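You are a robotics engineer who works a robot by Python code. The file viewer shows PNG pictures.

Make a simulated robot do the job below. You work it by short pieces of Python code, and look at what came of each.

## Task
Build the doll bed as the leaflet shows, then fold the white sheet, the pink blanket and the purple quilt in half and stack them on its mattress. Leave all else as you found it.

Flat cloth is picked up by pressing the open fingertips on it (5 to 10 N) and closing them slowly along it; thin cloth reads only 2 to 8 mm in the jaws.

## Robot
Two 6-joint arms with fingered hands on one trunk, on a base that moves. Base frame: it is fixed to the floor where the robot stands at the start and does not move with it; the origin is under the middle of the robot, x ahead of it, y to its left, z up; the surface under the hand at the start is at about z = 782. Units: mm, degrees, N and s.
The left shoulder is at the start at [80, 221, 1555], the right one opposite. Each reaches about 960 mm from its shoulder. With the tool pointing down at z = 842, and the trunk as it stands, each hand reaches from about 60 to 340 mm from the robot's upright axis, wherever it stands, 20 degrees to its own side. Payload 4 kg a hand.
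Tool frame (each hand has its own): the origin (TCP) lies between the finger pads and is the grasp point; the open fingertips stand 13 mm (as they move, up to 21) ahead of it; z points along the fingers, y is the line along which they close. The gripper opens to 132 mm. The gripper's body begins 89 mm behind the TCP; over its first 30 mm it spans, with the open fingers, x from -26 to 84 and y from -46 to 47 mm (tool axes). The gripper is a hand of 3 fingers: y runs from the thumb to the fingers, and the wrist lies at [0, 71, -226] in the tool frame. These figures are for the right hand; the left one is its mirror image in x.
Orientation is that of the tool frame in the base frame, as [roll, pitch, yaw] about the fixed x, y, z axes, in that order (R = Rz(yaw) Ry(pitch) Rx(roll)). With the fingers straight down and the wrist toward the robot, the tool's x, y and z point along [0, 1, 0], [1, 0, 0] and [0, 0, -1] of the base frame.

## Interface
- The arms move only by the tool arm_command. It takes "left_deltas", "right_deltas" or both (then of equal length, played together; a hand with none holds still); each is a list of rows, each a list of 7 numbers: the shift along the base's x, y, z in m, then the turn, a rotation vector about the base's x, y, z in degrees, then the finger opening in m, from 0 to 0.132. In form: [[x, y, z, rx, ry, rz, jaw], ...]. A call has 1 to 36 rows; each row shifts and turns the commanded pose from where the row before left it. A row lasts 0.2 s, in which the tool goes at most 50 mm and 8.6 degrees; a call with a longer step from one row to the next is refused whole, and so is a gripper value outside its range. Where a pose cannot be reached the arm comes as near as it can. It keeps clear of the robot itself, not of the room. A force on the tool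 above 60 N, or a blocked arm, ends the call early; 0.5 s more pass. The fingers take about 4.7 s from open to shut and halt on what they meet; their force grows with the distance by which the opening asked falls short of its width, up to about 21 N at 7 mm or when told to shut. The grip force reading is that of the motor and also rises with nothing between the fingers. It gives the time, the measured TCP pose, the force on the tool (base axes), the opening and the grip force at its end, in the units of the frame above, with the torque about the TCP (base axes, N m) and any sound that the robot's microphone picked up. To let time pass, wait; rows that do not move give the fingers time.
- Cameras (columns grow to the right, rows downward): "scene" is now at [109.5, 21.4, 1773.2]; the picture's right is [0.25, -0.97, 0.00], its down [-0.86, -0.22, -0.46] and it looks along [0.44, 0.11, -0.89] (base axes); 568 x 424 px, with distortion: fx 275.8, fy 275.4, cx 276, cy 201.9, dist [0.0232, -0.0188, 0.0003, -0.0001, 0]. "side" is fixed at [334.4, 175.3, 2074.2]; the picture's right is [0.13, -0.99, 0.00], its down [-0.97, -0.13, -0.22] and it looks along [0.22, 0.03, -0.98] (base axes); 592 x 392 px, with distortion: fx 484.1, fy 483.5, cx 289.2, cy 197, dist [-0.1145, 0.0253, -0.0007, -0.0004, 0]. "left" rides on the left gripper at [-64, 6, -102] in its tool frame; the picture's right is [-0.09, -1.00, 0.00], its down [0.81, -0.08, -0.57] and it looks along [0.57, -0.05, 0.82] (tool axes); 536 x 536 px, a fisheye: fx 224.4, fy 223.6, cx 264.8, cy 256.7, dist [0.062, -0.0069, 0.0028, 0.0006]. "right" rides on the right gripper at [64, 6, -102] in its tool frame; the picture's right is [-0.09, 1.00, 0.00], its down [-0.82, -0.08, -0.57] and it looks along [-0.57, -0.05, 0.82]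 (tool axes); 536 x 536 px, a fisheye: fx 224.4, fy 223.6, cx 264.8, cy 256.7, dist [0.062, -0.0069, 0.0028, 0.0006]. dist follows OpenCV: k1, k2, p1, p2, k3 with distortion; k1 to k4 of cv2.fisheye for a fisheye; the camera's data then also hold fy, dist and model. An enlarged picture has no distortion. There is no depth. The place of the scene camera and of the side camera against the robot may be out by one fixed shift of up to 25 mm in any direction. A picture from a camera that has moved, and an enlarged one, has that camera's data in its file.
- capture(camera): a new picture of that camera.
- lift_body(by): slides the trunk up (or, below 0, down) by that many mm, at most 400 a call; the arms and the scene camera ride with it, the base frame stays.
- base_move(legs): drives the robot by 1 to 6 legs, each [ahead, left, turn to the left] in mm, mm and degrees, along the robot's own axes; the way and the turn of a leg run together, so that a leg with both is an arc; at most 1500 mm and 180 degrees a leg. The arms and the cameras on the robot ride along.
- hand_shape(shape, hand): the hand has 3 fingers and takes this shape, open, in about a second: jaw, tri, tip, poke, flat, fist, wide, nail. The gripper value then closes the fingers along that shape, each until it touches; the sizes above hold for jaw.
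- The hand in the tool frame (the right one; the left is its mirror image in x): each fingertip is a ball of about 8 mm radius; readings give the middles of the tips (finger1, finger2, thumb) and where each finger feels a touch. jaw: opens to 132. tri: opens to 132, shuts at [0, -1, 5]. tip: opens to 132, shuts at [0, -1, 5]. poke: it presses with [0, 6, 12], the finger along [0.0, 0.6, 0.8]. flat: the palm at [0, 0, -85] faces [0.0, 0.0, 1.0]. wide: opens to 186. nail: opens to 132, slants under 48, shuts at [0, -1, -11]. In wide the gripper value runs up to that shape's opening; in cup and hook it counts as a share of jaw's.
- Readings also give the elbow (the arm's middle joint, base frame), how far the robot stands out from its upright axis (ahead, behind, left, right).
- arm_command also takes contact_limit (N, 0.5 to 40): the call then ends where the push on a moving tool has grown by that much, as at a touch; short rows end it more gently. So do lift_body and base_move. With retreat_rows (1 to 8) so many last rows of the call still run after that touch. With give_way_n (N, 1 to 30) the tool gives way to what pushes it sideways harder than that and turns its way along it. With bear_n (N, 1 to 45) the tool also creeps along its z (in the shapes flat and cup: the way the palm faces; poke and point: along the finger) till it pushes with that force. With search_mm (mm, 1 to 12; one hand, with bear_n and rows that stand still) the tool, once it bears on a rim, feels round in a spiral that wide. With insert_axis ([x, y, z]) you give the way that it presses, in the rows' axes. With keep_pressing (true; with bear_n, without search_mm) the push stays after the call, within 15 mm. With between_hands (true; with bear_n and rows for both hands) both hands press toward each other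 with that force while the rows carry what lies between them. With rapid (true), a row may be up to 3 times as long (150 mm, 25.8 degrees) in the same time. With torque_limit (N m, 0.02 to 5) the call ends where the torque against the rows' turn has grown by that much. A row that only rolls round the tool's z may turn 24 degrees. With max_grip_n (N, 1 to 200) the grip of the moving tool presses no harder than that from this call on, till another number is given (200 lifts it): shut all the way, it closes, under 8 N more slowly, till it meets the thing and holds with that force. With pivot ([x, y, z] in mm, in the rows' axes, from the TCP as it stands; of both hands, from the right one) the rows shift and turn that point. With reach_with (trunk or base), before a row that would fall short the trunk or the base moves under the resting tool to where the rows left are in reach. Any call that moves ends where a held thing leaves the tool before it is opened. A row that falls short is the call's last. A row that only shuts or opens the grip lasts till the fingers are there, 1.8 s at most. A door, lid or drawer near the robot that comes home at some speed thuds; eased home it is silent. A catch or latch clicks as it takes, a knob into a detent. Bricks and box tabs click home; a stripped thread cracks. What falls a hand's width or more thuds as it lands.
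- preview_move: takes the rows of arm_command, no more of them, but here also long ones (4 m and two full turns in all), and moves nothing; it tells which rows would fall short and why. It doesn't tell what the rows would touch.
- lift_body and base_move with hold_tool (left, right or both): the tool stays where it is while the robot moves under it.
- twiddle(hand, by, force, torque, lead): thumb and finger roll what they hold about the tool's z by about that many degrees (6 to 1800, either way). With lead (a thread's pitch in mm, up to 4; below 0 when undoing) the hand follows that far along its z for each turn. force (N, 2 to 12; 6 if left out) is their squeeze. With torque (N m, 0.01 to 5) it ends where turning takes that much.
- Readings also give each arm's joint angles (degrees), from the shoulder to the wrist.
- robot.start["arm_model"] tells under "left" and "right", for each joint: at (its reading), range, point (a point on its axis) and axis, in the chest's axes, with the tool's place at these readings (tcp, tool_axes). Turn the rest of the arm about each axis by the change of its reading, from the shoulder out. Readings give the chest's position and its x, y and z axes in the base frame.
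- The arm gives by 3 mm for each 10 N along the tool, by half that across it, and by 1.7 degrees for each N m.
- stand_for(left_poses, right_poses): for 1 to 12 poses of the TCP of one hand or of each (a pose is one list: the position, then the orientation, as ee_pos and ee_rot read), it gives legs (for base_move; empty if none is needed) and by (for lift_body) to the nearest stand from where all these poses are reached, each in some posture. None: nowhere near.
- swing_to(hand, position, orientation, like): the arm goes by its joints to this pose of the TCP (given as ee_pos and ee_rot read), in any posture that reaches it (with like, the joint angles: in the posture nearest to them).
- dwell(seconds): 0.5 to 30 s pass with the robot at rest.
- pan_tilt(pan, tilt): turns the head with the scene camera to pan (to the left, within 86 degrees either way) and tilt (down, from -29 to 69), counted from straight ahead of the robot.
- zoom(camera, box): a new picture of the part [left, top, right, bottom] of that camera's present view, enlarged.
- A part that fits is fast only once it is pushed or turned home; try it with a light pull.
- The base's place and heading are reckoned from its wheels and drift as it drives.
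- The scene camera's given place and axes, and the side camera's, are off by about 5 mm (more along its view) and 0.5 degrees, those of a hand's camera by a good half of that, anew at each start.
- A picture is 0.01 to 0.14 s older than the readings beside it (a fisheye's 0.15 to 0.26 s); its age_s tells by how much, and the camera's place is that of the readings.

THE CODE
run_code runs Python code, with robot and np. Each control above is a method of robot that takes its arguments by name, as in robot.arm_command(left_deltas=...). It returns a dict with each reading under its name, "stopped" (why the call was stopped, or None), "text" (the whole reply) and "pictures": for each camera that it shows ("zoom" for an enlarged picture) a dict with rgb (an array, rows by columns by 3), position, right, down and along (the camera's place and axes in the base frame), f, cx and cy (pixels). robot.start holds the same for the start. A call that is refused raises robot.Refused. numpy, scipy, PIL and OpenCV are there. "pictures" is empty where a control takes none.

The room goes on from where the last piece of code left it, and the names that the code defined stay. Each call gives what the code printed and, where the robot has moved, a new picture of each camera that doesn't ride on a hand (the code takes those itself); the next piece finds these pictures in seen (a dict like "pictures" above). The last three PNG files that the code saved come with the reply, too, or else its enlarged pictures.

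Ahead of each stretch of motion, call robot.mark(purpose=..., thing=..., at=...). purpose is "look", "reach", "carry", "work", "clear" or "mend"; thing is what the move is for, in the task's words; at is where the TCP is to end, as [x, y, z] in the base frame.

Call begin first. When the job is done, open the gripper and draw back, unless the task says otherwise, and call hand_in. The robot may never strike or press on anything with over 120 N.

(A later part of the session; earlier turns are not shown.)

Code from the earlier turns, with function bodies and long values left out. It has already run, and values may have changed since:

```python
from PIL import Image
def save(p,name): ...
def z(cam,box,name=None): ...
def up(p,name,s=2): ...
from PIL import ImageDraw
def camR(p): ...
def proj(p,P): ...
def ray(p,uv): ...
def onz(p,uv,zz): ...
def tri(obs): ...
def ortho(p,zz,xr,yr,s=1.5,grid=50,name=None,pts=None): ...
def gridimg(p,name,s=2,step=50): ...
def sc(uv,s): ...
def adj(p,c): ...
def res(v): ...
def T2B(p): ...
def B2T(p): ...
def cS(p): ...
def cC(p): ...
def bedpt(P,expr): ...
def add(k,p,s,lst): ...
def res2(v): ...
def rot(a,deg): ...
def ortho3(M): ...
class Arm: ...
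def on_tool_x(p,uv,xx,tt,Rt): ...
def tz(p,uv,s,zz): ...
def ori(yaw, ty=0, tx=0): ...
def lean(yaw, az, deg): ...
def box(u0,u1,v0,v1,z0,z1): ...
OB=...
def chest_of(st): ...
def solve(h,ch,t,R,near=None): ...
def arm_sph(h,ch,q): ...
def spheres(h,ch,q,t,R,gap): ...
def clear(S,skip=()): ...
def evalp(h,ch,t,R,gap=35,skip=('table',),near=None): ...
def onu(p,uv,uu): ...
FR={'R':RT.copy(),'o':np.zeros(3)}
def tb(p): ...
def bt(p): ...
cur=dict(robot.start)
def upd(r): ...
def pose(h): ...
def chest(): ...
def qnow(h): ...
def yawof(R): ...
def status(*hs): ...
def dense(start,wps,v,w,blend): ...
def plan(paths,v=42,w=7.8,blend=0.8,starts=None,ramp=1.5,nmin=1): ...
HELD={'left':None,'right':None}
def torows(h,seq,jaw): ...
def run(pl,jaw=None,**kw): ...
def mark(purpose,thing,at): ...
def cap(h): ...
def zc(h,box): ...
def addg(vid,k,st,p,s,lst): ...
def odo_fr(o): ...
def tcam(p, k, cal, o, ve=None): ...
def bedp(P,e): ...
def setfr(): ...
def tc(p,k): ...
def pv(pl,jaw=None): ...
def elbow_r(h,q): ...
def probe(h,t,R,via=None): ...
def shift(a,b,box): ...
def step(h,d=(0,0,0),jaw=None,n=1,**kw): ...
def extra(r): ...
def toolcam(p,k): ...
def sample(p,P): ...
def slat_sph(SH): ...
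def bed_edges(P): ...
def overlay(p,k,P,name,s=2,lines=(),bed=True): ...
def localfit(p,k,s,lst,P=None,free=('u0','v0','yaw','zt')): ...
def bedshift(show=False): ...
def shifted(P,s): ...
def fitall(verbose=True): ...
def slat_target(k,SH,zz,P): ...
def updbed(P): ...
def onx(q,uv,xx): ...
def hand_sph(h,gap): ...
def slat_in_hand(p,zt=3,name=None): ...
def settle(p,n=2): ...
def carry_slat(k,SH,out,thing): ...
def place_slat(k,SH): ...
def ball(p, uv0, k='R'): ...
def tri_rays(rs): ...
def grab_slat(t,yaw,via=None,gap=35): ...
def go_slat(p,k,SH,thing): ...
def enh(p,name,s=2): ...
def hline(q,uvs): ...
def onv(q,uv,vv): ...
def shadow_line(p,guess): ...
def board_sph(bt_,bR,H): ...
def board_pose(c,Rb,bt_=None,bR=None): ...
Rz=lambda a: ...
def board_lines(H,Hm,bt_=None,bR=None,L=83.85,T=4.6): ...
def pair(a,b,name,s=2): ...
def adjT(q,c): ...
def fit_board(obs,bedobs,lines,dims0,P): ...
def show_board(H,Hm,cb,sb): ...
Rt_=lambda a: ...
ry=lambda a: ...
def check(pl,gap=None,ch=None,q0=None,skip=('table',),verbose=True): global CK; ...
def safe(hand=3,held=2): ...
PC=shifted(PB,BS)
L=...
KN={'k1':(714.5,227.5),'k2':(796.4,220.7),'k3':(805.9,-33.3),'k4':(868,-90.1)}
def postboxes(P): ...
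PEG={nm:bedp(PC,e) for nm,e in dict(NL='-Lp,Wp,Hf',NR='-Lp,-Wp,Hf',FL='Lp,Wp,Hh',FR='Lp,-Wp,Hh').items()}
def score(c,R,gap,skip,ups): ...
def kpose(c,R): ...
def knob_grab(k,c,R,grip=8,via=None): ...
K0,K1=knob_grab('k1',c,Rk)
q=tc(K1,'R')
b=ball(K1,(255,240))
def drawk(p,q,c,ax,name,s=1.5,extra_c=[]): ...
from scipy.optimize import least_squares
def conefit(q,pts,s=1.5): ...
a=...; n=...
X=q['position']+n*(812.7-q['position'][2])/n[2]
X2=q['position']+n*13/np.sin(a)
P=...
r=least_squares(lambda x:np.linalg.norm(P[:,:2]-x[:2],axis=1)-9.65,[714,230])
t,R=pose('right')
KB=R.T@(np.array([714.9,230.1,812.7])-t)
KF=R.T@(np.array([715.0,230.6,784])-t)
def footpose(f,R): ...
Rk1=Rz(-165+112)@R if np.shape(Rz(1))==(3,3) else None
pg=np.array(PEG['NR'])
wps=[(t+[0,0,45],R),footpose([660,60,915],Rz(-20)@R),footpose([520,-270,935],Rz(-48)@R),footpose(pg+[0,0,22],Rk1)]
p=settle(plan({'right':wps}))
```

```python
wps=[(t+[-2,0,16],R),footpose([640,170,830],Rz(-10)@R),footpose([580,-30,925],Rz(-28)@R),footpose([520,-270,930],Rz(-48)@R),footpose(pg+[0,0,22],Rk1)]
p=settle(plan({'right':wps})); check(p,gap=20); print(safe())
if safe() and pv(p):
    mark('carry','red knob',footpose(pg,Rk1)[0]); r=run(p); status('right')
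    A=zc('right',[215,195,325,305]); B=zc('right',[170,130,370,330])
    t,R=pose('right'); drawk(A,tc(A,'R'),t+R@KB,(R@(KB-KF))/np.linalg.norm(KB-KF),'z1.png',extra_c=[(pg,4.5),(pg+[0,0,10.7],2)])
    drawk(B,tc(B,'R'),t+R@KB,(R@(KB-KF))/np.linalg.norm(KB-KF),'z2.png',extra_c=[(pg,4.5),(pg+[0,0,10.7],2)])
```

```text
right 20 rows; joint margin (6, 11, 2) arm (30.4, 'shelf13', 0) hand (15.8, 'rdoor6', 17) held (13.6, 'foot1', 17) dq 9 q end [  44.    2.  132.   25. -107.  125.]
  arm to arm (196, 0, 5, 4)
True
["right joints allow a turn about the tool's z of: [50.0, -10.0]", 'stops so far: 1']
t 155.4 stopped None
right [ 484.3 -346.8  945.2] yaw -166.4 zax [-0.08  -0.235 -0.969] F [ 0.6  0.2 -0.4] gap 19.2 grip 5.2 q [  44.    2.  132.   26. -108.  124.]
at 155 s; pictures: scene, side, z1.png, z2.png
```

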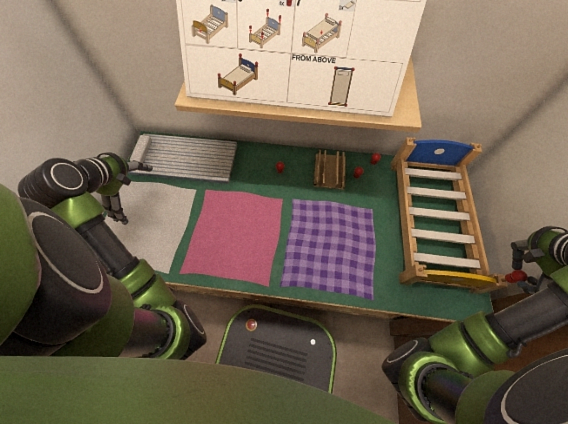

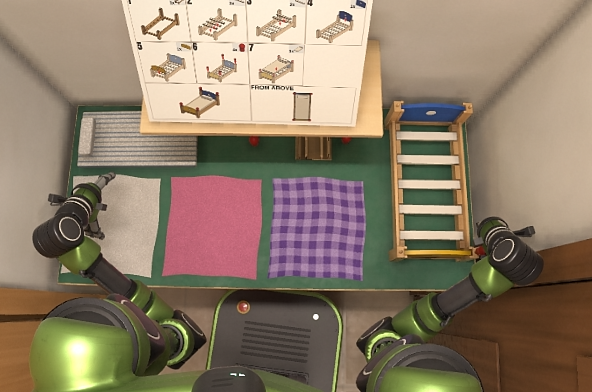

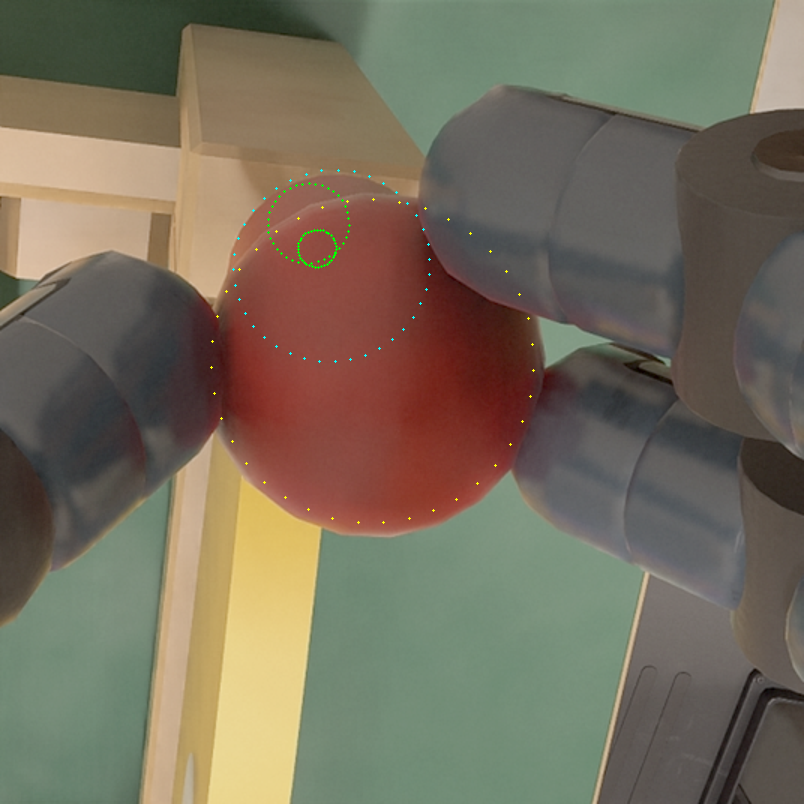

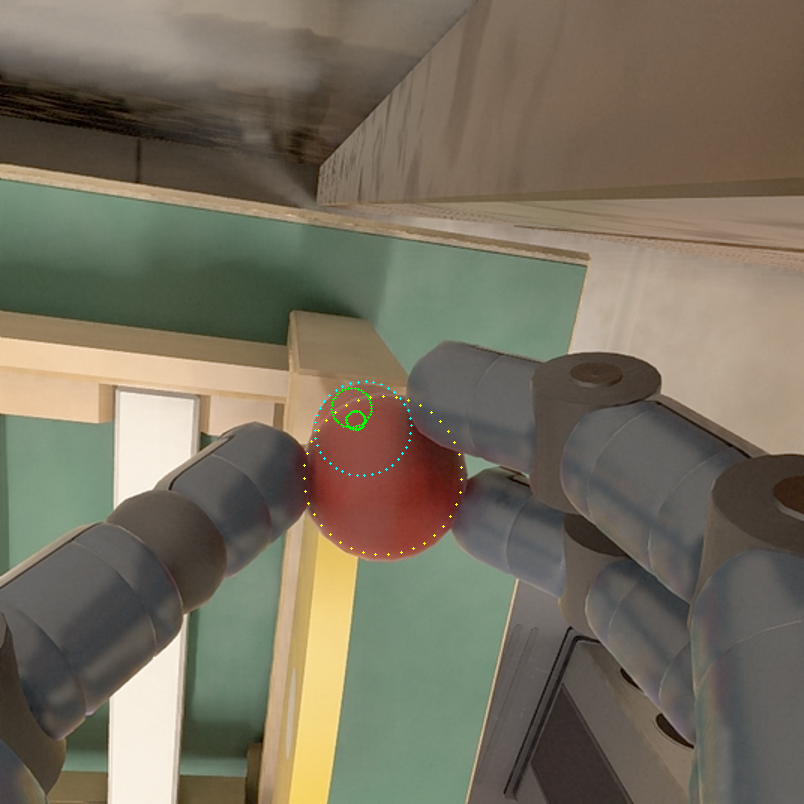

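```python
print(PC)
overlay(B,'R',PC,'z1.png'); overlay(A,'R',PC,'z2.png')
```

```text
{'u0': np.float64(668.9426998168066), 'v0': np.float64(-248.82488194046564), 'yaw': np.float64(0.12193700666485945), 'zt': np.float64(784.5386315590207), 'Lp': np.float64(186.76046988709618), 'Wp': np.float64(95.24002910462526), 'Hf': np.float64(104.22455304946823), 'Hh': np.float64(134.59837402171405), 'hp': np.float64(10.720603753218693), 'pa': np.float64(14.105115719295464), 'Wc': np.float64(78.75900595232618), 'Wr': np.float64(88.68177536250306), 'Wro': np.float64(95.9133457639172), 'Hr': np.float64(66.87444982012047), 'Hl': np.float64(44.17328324798012), 'Hb': np.float64(55.42753454532237), 'Wl': np.float64(72.71404891163738), 'pitch': np.float64(68.286329780601), 'nt': np.float64(15.184081112971125), 'nb': np.float64(12.164710302287997), 'Hc': np.float64(42.60579898320341), 'ca': np.float64(8.731282791942375), 'Wb': np.float64(85.59244301484205), 'gt': np.float64(8.470016056262741), 'gb': np.float64(5.9103880730925695), 'ch': np.float64(5.711629410867041), 'Wg': np.float64(85.83643830735791)}
at 155 s; pictures: z1.png, z2.png
```

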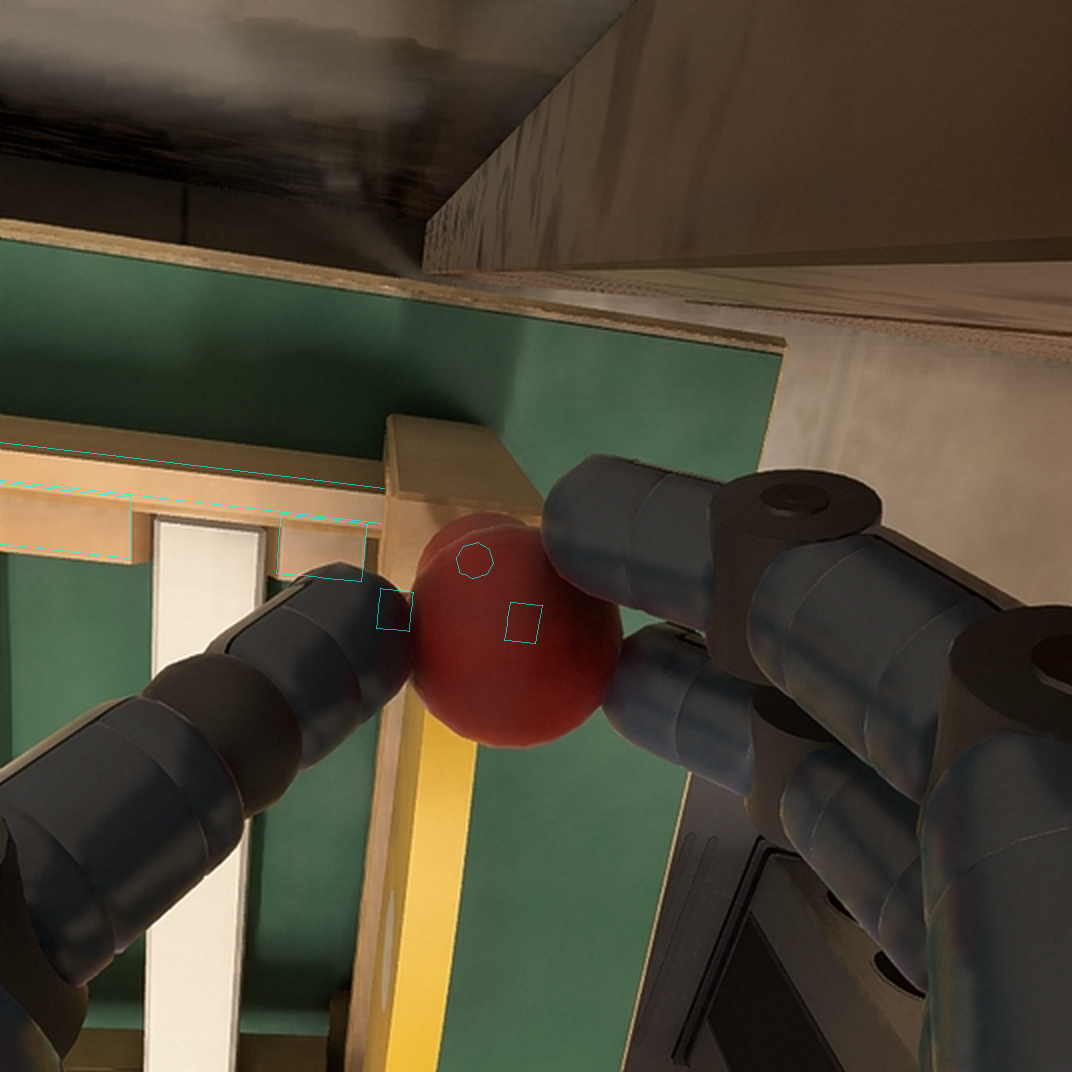

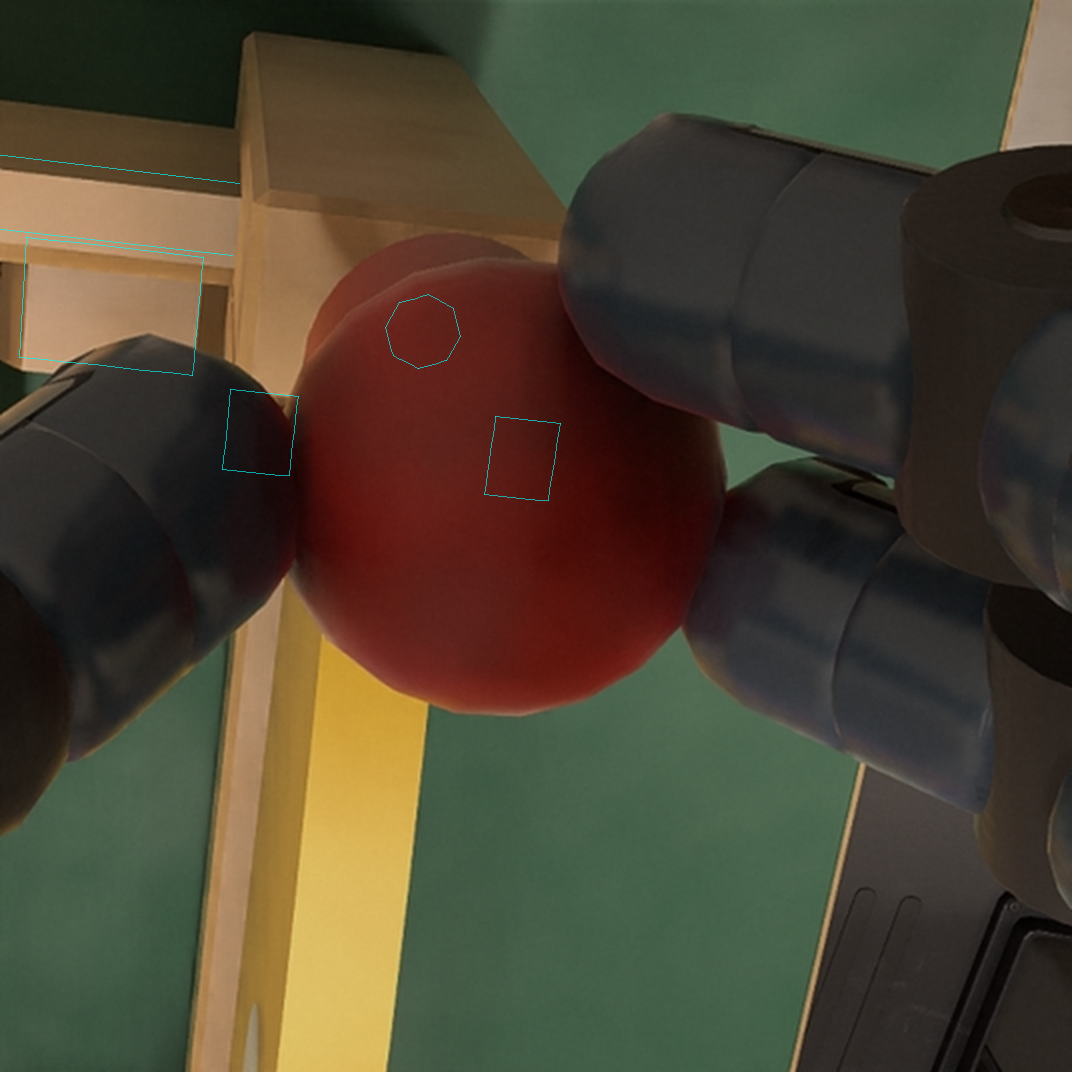

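```python
q=tc(A,'R')
for uv in [(268,207),(555,238),(255,203),(245,330),(236,330)]:
    print(uv,(onz(q,sc(uv,2),888.8)-pg).round(1))
for uv in [(270,192),(545,222)]: print(uv,(onz(q,sc(uv,2),887.3)-pg).round(1))
for uv in [(248,33),(450,57),(258,33),(243,42)]: print(uv,(onz(q,sc(uv,2),784.3)-pg).round(1))
for uv in [(238,196),(0,171),(232,268),(0,243)]: print(uv,(onz(q,sc(uv,2),851.4)-pg).round(1))
im=ortho(q,888.8,(460,505),(-367,-322),s=18,grid=5); a=np.array(im.convert('RGB')); Image.fromarray((255*(a/255.)**.6).astype('uint8')).save('z1.png')
```

```text
(268, 207) [12.6 -6.2  0. ]
(555, 238) [-11.1  -6.4   0. ]
(255, 203) [13.7 -6.4  0. ]
(245, 330) [13.4  4.2  0. ]
(236, 330) [14.2  4.3  0. ]
(270, 192) [12.5 -7.1 -1.5]
(545, 222) [-10.4  -7.4  -1.5]
(248, 33) [  13.2   -6.9 -104.5]
(450, 57) [ -12.7   -7.2 -104.5]
(258, 33) [  11.9   -7.  -104.5]
(243, 42) [  13.7   -5.7 -104.5]
(238, 196) [ 14.1   0.6 -37.4]
(0, 171) [ 37.1   0.9 -37.4]
(232, 268) [ 14.    7.8 -37.4]
(0, 243) [ 36.7   8.  -37.4]
at 155 s; pictures: z1.png
```

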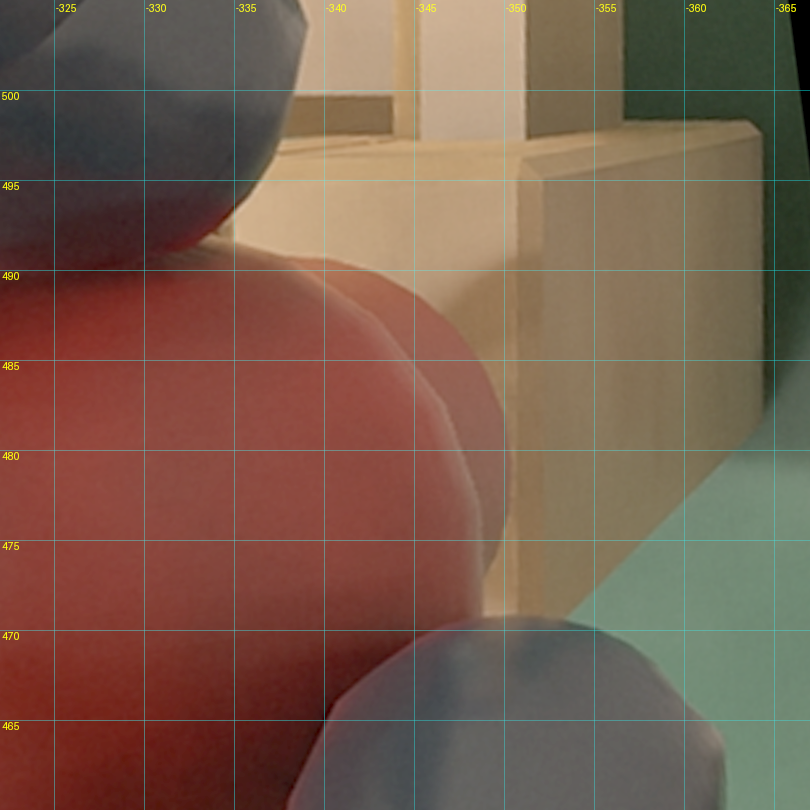

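```python
t,R=pose('right')
C=z('scene',[480,255,540,300]); S=z('side',[450,230,510,270])
drawk(C,tc(C,'C'),t+R@KB,(R@(KB-KF))/np.linalg.norm(KB-KF),'z1.png',extra_c=[(pg,4.5),(pg+[0,0,10.7],2)])
drawk(S,tc(S,'S'),t+R@KB,(R@(KB-KF))/np.linalg.norm(KB-KF),'z2.png',extra_c=[(pg,4.5),(pg+[0,0,10.7],2)])
print(t+R@KF-pg)
```

```text
[-0.36862873 -1.10286511 22.03671706]
at 155 s; pictures: z1.png, z2.png
```

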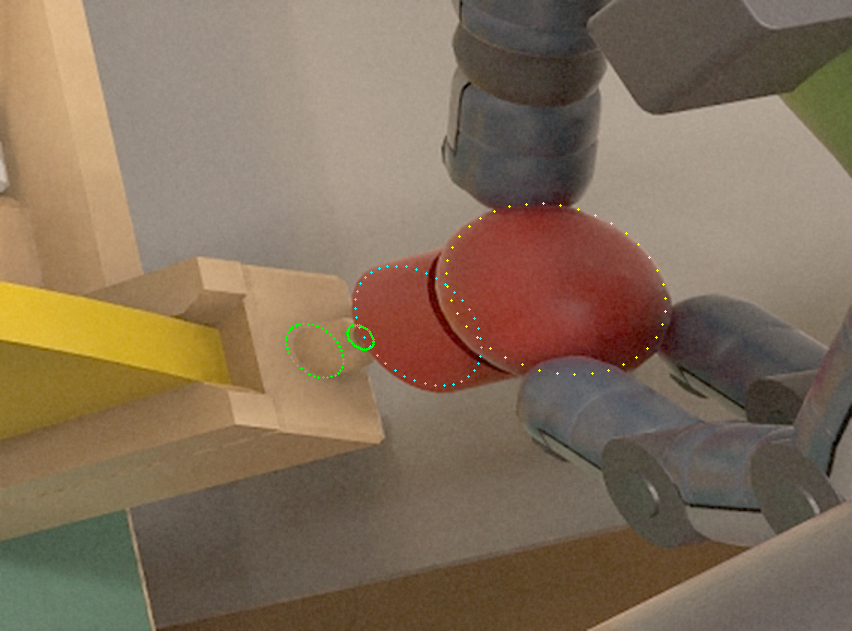

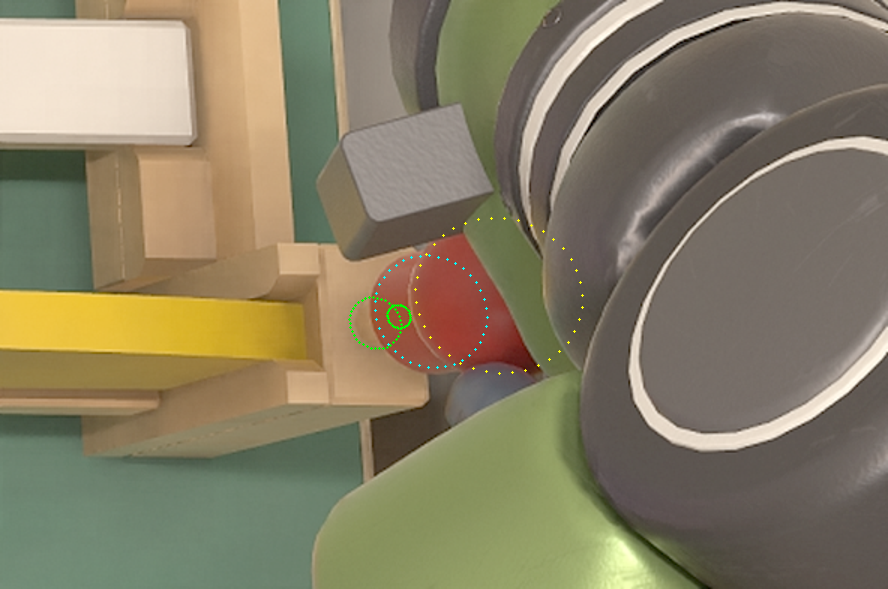

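```python
mark('work','red knob',footpose(pg,Rk1)[0])
def rowsd(ds,jaw): return [[float(x) for x in (*(FR['R']@np.array(d,float)/1000),0,0,0,jaw/1000)] for d in ds]
r=upd(robot.arm_command(right_deltas=rowsd([(0.3,1.1,-4),(0.1,0.6,-4)]+[(0,0,-3)]*6,4),contact_limit=4)); status('right'); print(extra(r))
t,R=pose('right'); print('foot',(t+R@KF-pg).round(1),cur['right_fingertips'])
C=z('scene',[480,255,540,300]); A=zc('right',[215,195,325,305])
drawk(C,tc(C,'C'),t+R@KB,(R@(KB-KF))/np.linalg.norm(KB-KF),'z1.png',extra_c=[(pg,10)])
drawk(A,tc(A,'R'),t+R@KB,(R@(KB-KF))/np.linalg.norm(KB-KF),'z2.png',extra_c=[(pg,10)])
```

```text
t 157.8 stopped stopped in row 8 (right hand): the force on the tool changed by as much as was asked; the commanded pose now lies on the row's line, as far along as the tool got
right [ 485.2 -344.7  922.8] yaw -166.5 zax [-0.082 -0.236 -0.968] F [ 0.6 -0.2  0.4] gap 19.8 grip 6.9 q [  44.   -0.  130.   25. -104.  122.]
['right_touch: [[6.9, 9.7, 6.1], [-7.9, 14.2, 6.1], [-0.8, -12.0, 4.7]]', "stopped in row 8 (right hand): the force on the tool changed by as much as was asked; the commanded pose now lies on the row's line, as far along as the tool got"]
foot [ 0.4  1.  -0.4] [[12.5, 14.4, 4.4], [-12.8, 20.2, 4.9], [-0.3, -17.5, 4.7]]
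at 158 s; pictures: scene, side, z1.png, z2.png
```

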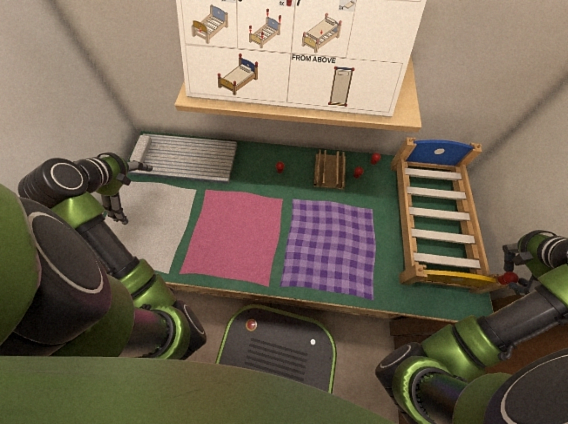

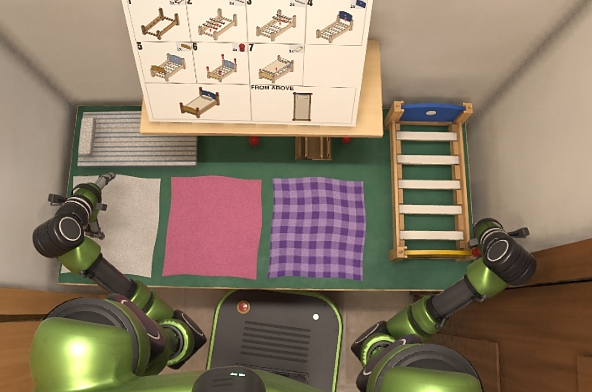

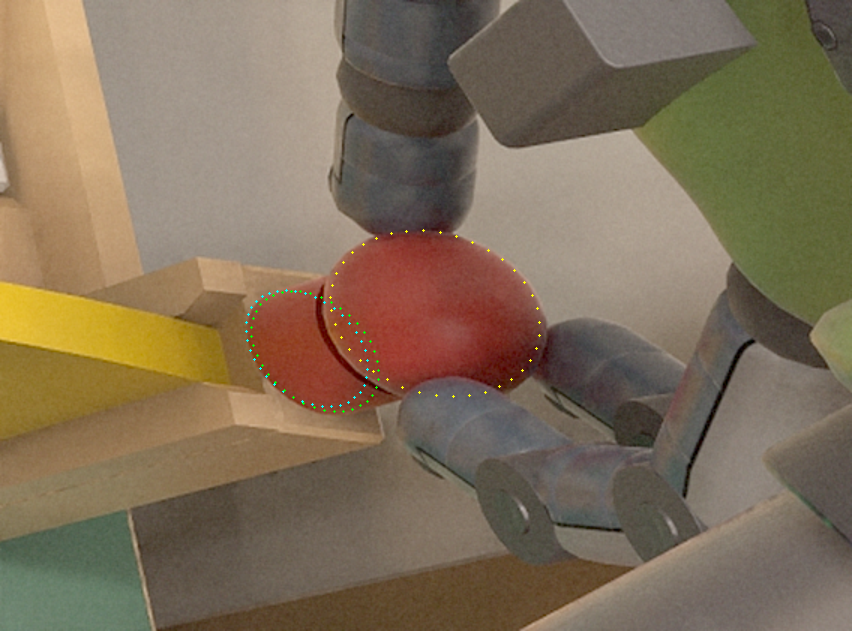

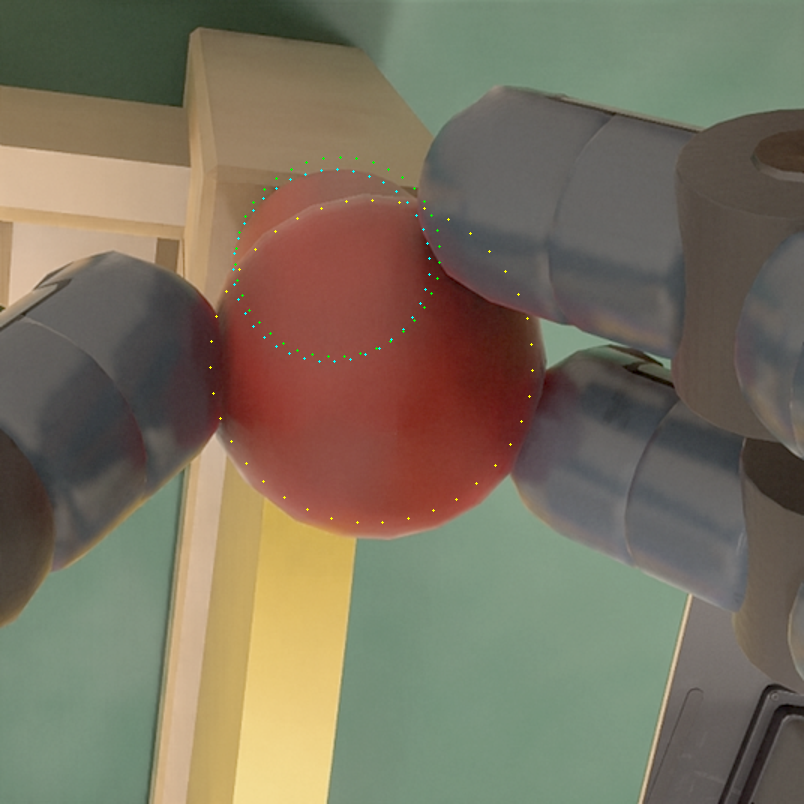

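```python
L=z('side',[190,35,260,90]); up(L,'z1.png',1.5)
L2=z('scene',[238,0,300,55]); up(L2,'z2.png',1.5)
L3=z('scene',[180,0,420,115]); up(L3,'z3.png',1.5)
```

```text
Traceback (most recent call last):
  File "code94", line 1, in <module>
    L=z('side',[190,35,260,90]); up(L,'z1.png',1.5)
                                 ~~^^^^^^^^^^^^^^^^
  File "code3", line 4, in up
    im=Image.fromarray(p['rgb']); im.resize((im.width*s,im.height*s),Image.LANCZOS).save(name)
                                  ~~~~~~~~~^^^^^^^^^^^^^^^^^^^^^^^^^^^^^^^^^^^^^^^^
TypeError: 'float' object cannot be interpreted as an integer
at 158 s; pictures: 292_zoom.png
```

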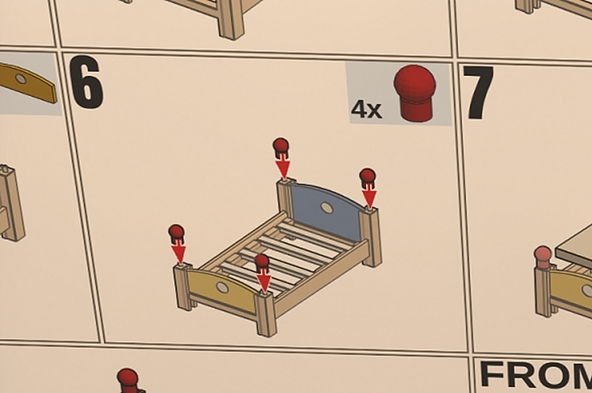

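```python
C0=C
r=upd(robot.arm_command(right_deltas=rowsd([(0,0,-1.5)]*3+[(0,0,0)]*2,4))); status('right'); print(r['text'])
t,R=pose('right'); print('foot',(t+R@KF-pg).round(1),cur['right_fingertips'])
C=z('scene',[480,255,540,300]); A=zc('right',[215,195,325,305]); pair(C0,C,'z1.png',1)
drawk(A,tc(A,'R'),t+R@KB,(R@(KB-KF))/np.linalg.norm(KB-KF),'z2.png',extra_c=[(pg,10)])
```

```text
t 158.9 stopped None
right [ 485.4 -344.4  921.7] yaw -166.5 zax [-0.08  -0.238 -0.968] F [ 0.6 -0.7  7.2] gap 20.1 grip 8.0 q [  44.   -1.  130.   25. -103.  122.]
t: 158.9
left_ee_pos: [508.4, 636.2, 935.7]
left_ee_rot: [-171.6, 5.2, -94.9]
left_force: [-0.1, 0.1, 0.2]
left_mean force: [-0.13, 0.21, 0.53]
left_ft_torque: [-0.01, -0.03, 0.01]
left_finger_gap: 131.8
left_grasp_force: 0.2
left_shape: jaw
left_fingertips: [[-12.2, 74.0, 4.4], [11.6, 74.1, 4.5], [-0.3, -74.9, 4.7]]
left_joint angles: [52.1, -8.4, 0.0, 137.7, 36.6, -93.6, 135.1]
left_elbow: [226.0, 397.0, 961.0]
right_ee_pos: [524.2, -284.2, 921.7]
right_ee_rot: [172.0, -12.2, -68.0]
right_force: [0.7, -0.6, 7.2]
right_mean force: [0.64, -0.61, 6.88]
right_ft_torque: [0.0, 0.08, 0.0]
right_finger_gap: 20.1
right_grasp_force: 8.0
right_shape: jaw
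right_fingertips: [[11.5, 15.2, 5.6], [-12.8, 20.2, 4.9], [-0.3, -17.5, 4.7]]
right_touch: [[7.6, 11.1, 5.4], [-8.7, 15.7, 4.5], [-1.4, -10.5, 4.6]]
right_joint angles: [43.9, -0.7, 0.0, 130.1, 25.0, -103.4, 122.2]
right_elbow: [261.0, -54.0, 962.0]
right joints allow a turn about the tool's z of: [50.0, -20.0]
trunk travel left (down, up): [-590.0, 250.0]
robot x, y, heading: [158.4, 190.0, -0.1]
stands out: [440.0, 290.0, 530.0, 530.0]
chest position: [157.7, 190.7, 1337.4]
chest axes: [[1.0, 0.0006, -0.0008], [-0.0006, 1.0, -0.0004], [0.0008, 0.0004, 1.0]]
head pan, tilt: [14.2, 62.7]
stops so far: 1
foot [ 0.8  1.3 -1.5] [[11.5, 15.2, 5.6], [-12.8, 20.2, 4.9], [-0.3, -17.5, 4.7]]
at 159 s; pictures: scene, side, z1.png, z2.png
```

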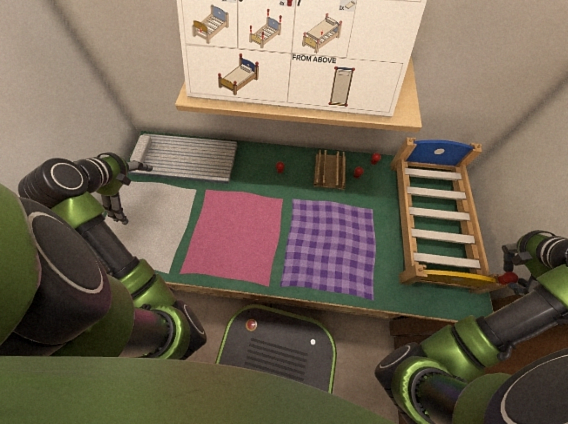

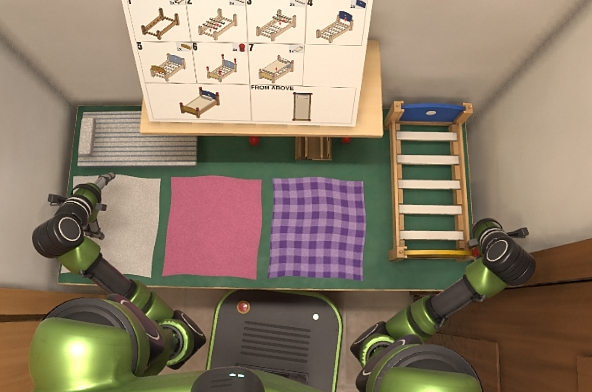

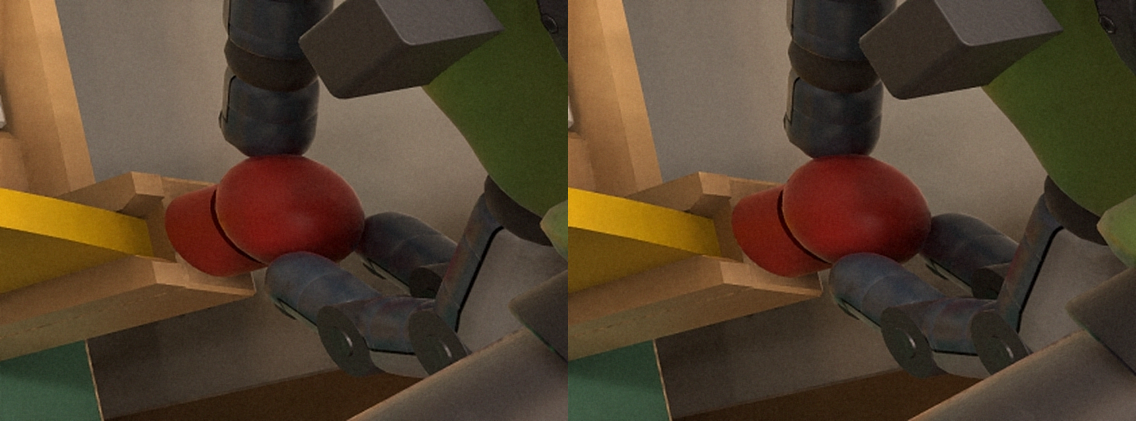

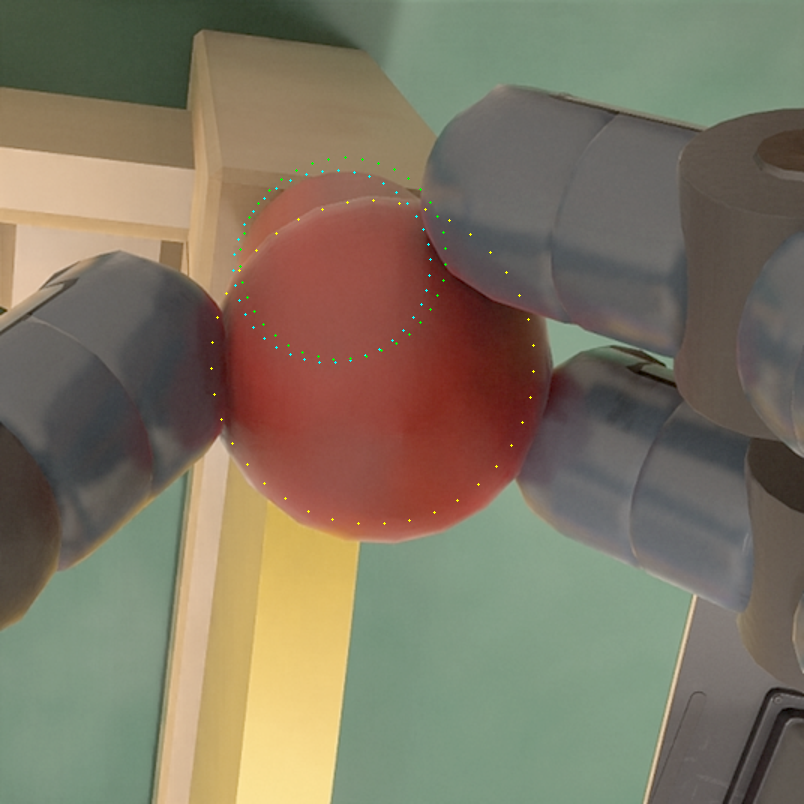

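```python
r=upd(robot.arm_command(right_deltas=rowsd([(0,0,3),(0,0,2),(0,0,1.5)]+[(0,0,0)]*2,4))); status('right'); print(extra(r),cur['right_mean force'])
t,R=pose('right'); print('foot',(t+R@KF-pg).round(1),cur['right_fingertips'])
C1=z('scene',[480,255,540,300]); pair(C,C1,'z1.png',1)
```

```text
t 160.1 stopped None
right [ 484.9 -344.8  924.9] yaw -166.5 zax [-0.082 -0.236 -0.968] F [ 0.3 -0.5 -0.6] gap 20.1 grip 6.3 q [  44.   -0.  130.   25. -104.  122.]
['left_mean force: [-0.1, 0.18, 0.52]', 'right_mean force: [0.35, -0.25, -0.33]', 'right_touch: [[6.7, 10.3, 5.8], [-8.7, 15.0, 5.9], [-1.2, -12.1, 4.5]]'] [0.35, -0.25, -0.33]
foot [0.1 0.9 1.7] [[12.4, 14.0, 5.4], [-12.8, 20.2, 4.9], [-0.3, -17.5, 4.7]]
at 160 s; pictures: scene, side, z1.png
```

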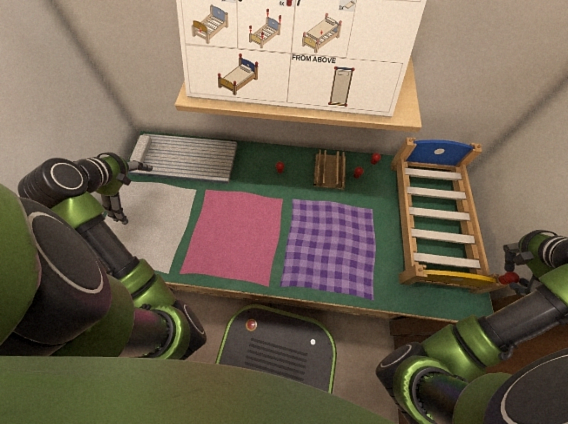

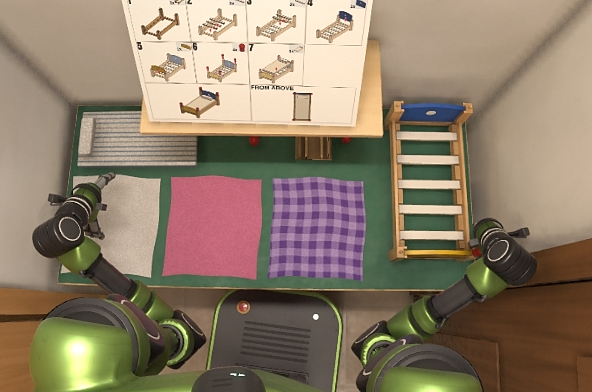

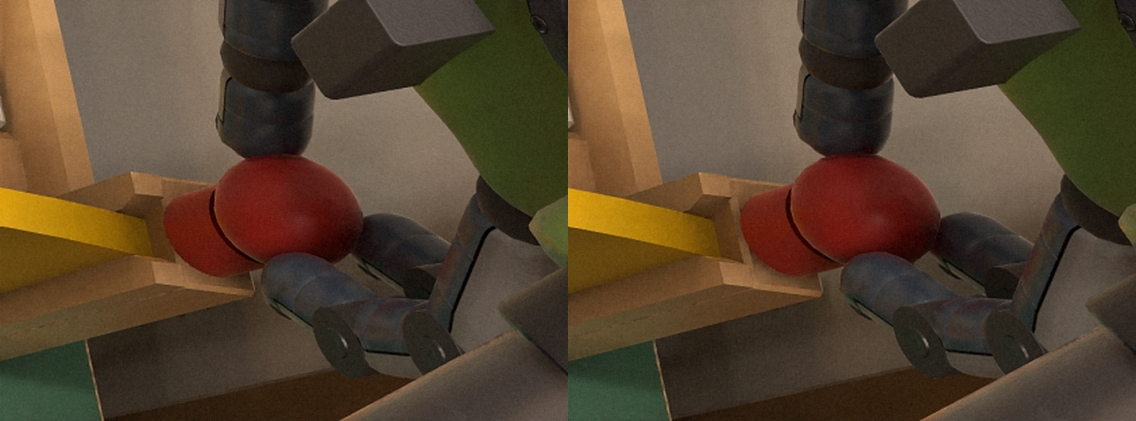

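```python
r=upd(robot.arm_command(right_deltas=rowsd([(0,0,-3),(0,0,-3),(0,0,-2.5),(0,0,-2.5),(0,0,-2.5),(0,0,-2)]+[(0,0,0)]*2,4),max_grip_n=16)); status('right'); print(extra(r),cur['right_mean force'])
t,R=pose('right'); print('foot',(t+R@KF-pg).round(1),cur['right_fingertips'])
C1=z('scene',[480,255,540,300]); pair(C,C1,'z1.png',1)
```

```text
t 162.2 stopped stopped in row 8 (right hand): the held thing left the tool; the commanded pose is now the measured one
right [ 484.2 -343.7  909.2] yaw -166.5 zax [-0.082 -0.236 -0.968] F [0.5 0.1 0.1] gap 9.3 grip 5.1 q [  44.   -2.  129.   25. -102.  121.]
['left_mean force: [-0.02, 0.17, 0.59]', 'right_mean force: [0.89, -0.53, 2.82]', 'stopped in row 8 (right hand): the held thing left the tool; the commanded pose is now the measured one'] [0.89, -0.53, 2.82]
foot [ -0.5   2.  -14. ] [[12.2, 7.0, 4.4], [-12.0, 8.8, 2.1], [0.0, -9.7, 1.7]]
at 162 s; pictures: scene, side, z1.png
```

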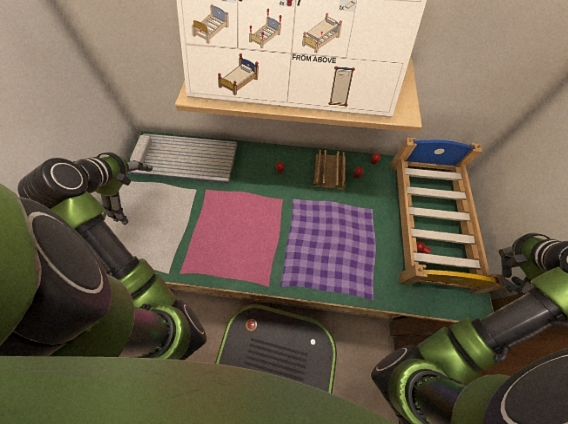

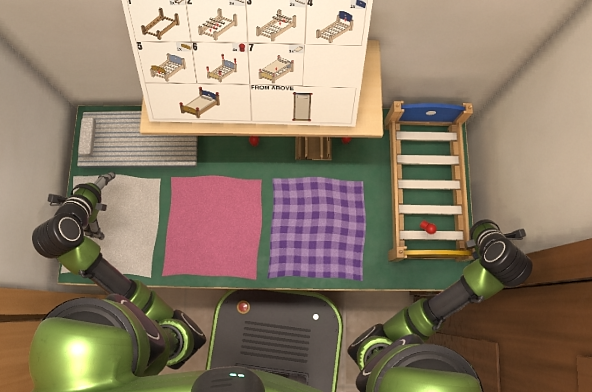

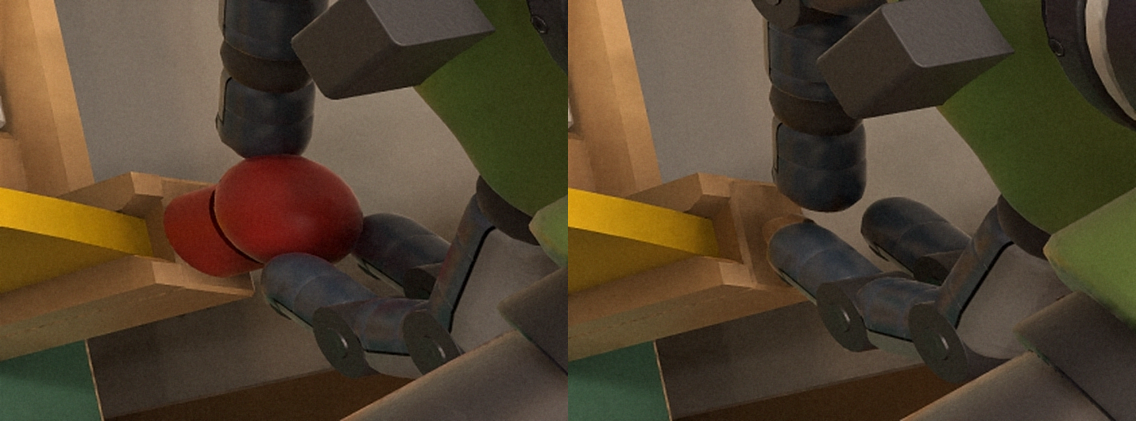

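```python
HELD['right']=None
S=z('side',[385,190,485,265]); C=z('scene',[395,215,505,295]); up(S,'z1.png',2); up(C,'z2.png',2)
H=cap('right'); up(H,'z3.png',2)
```

```text
at 163 s; pictures: z1.png, z2.png, z3.png
```

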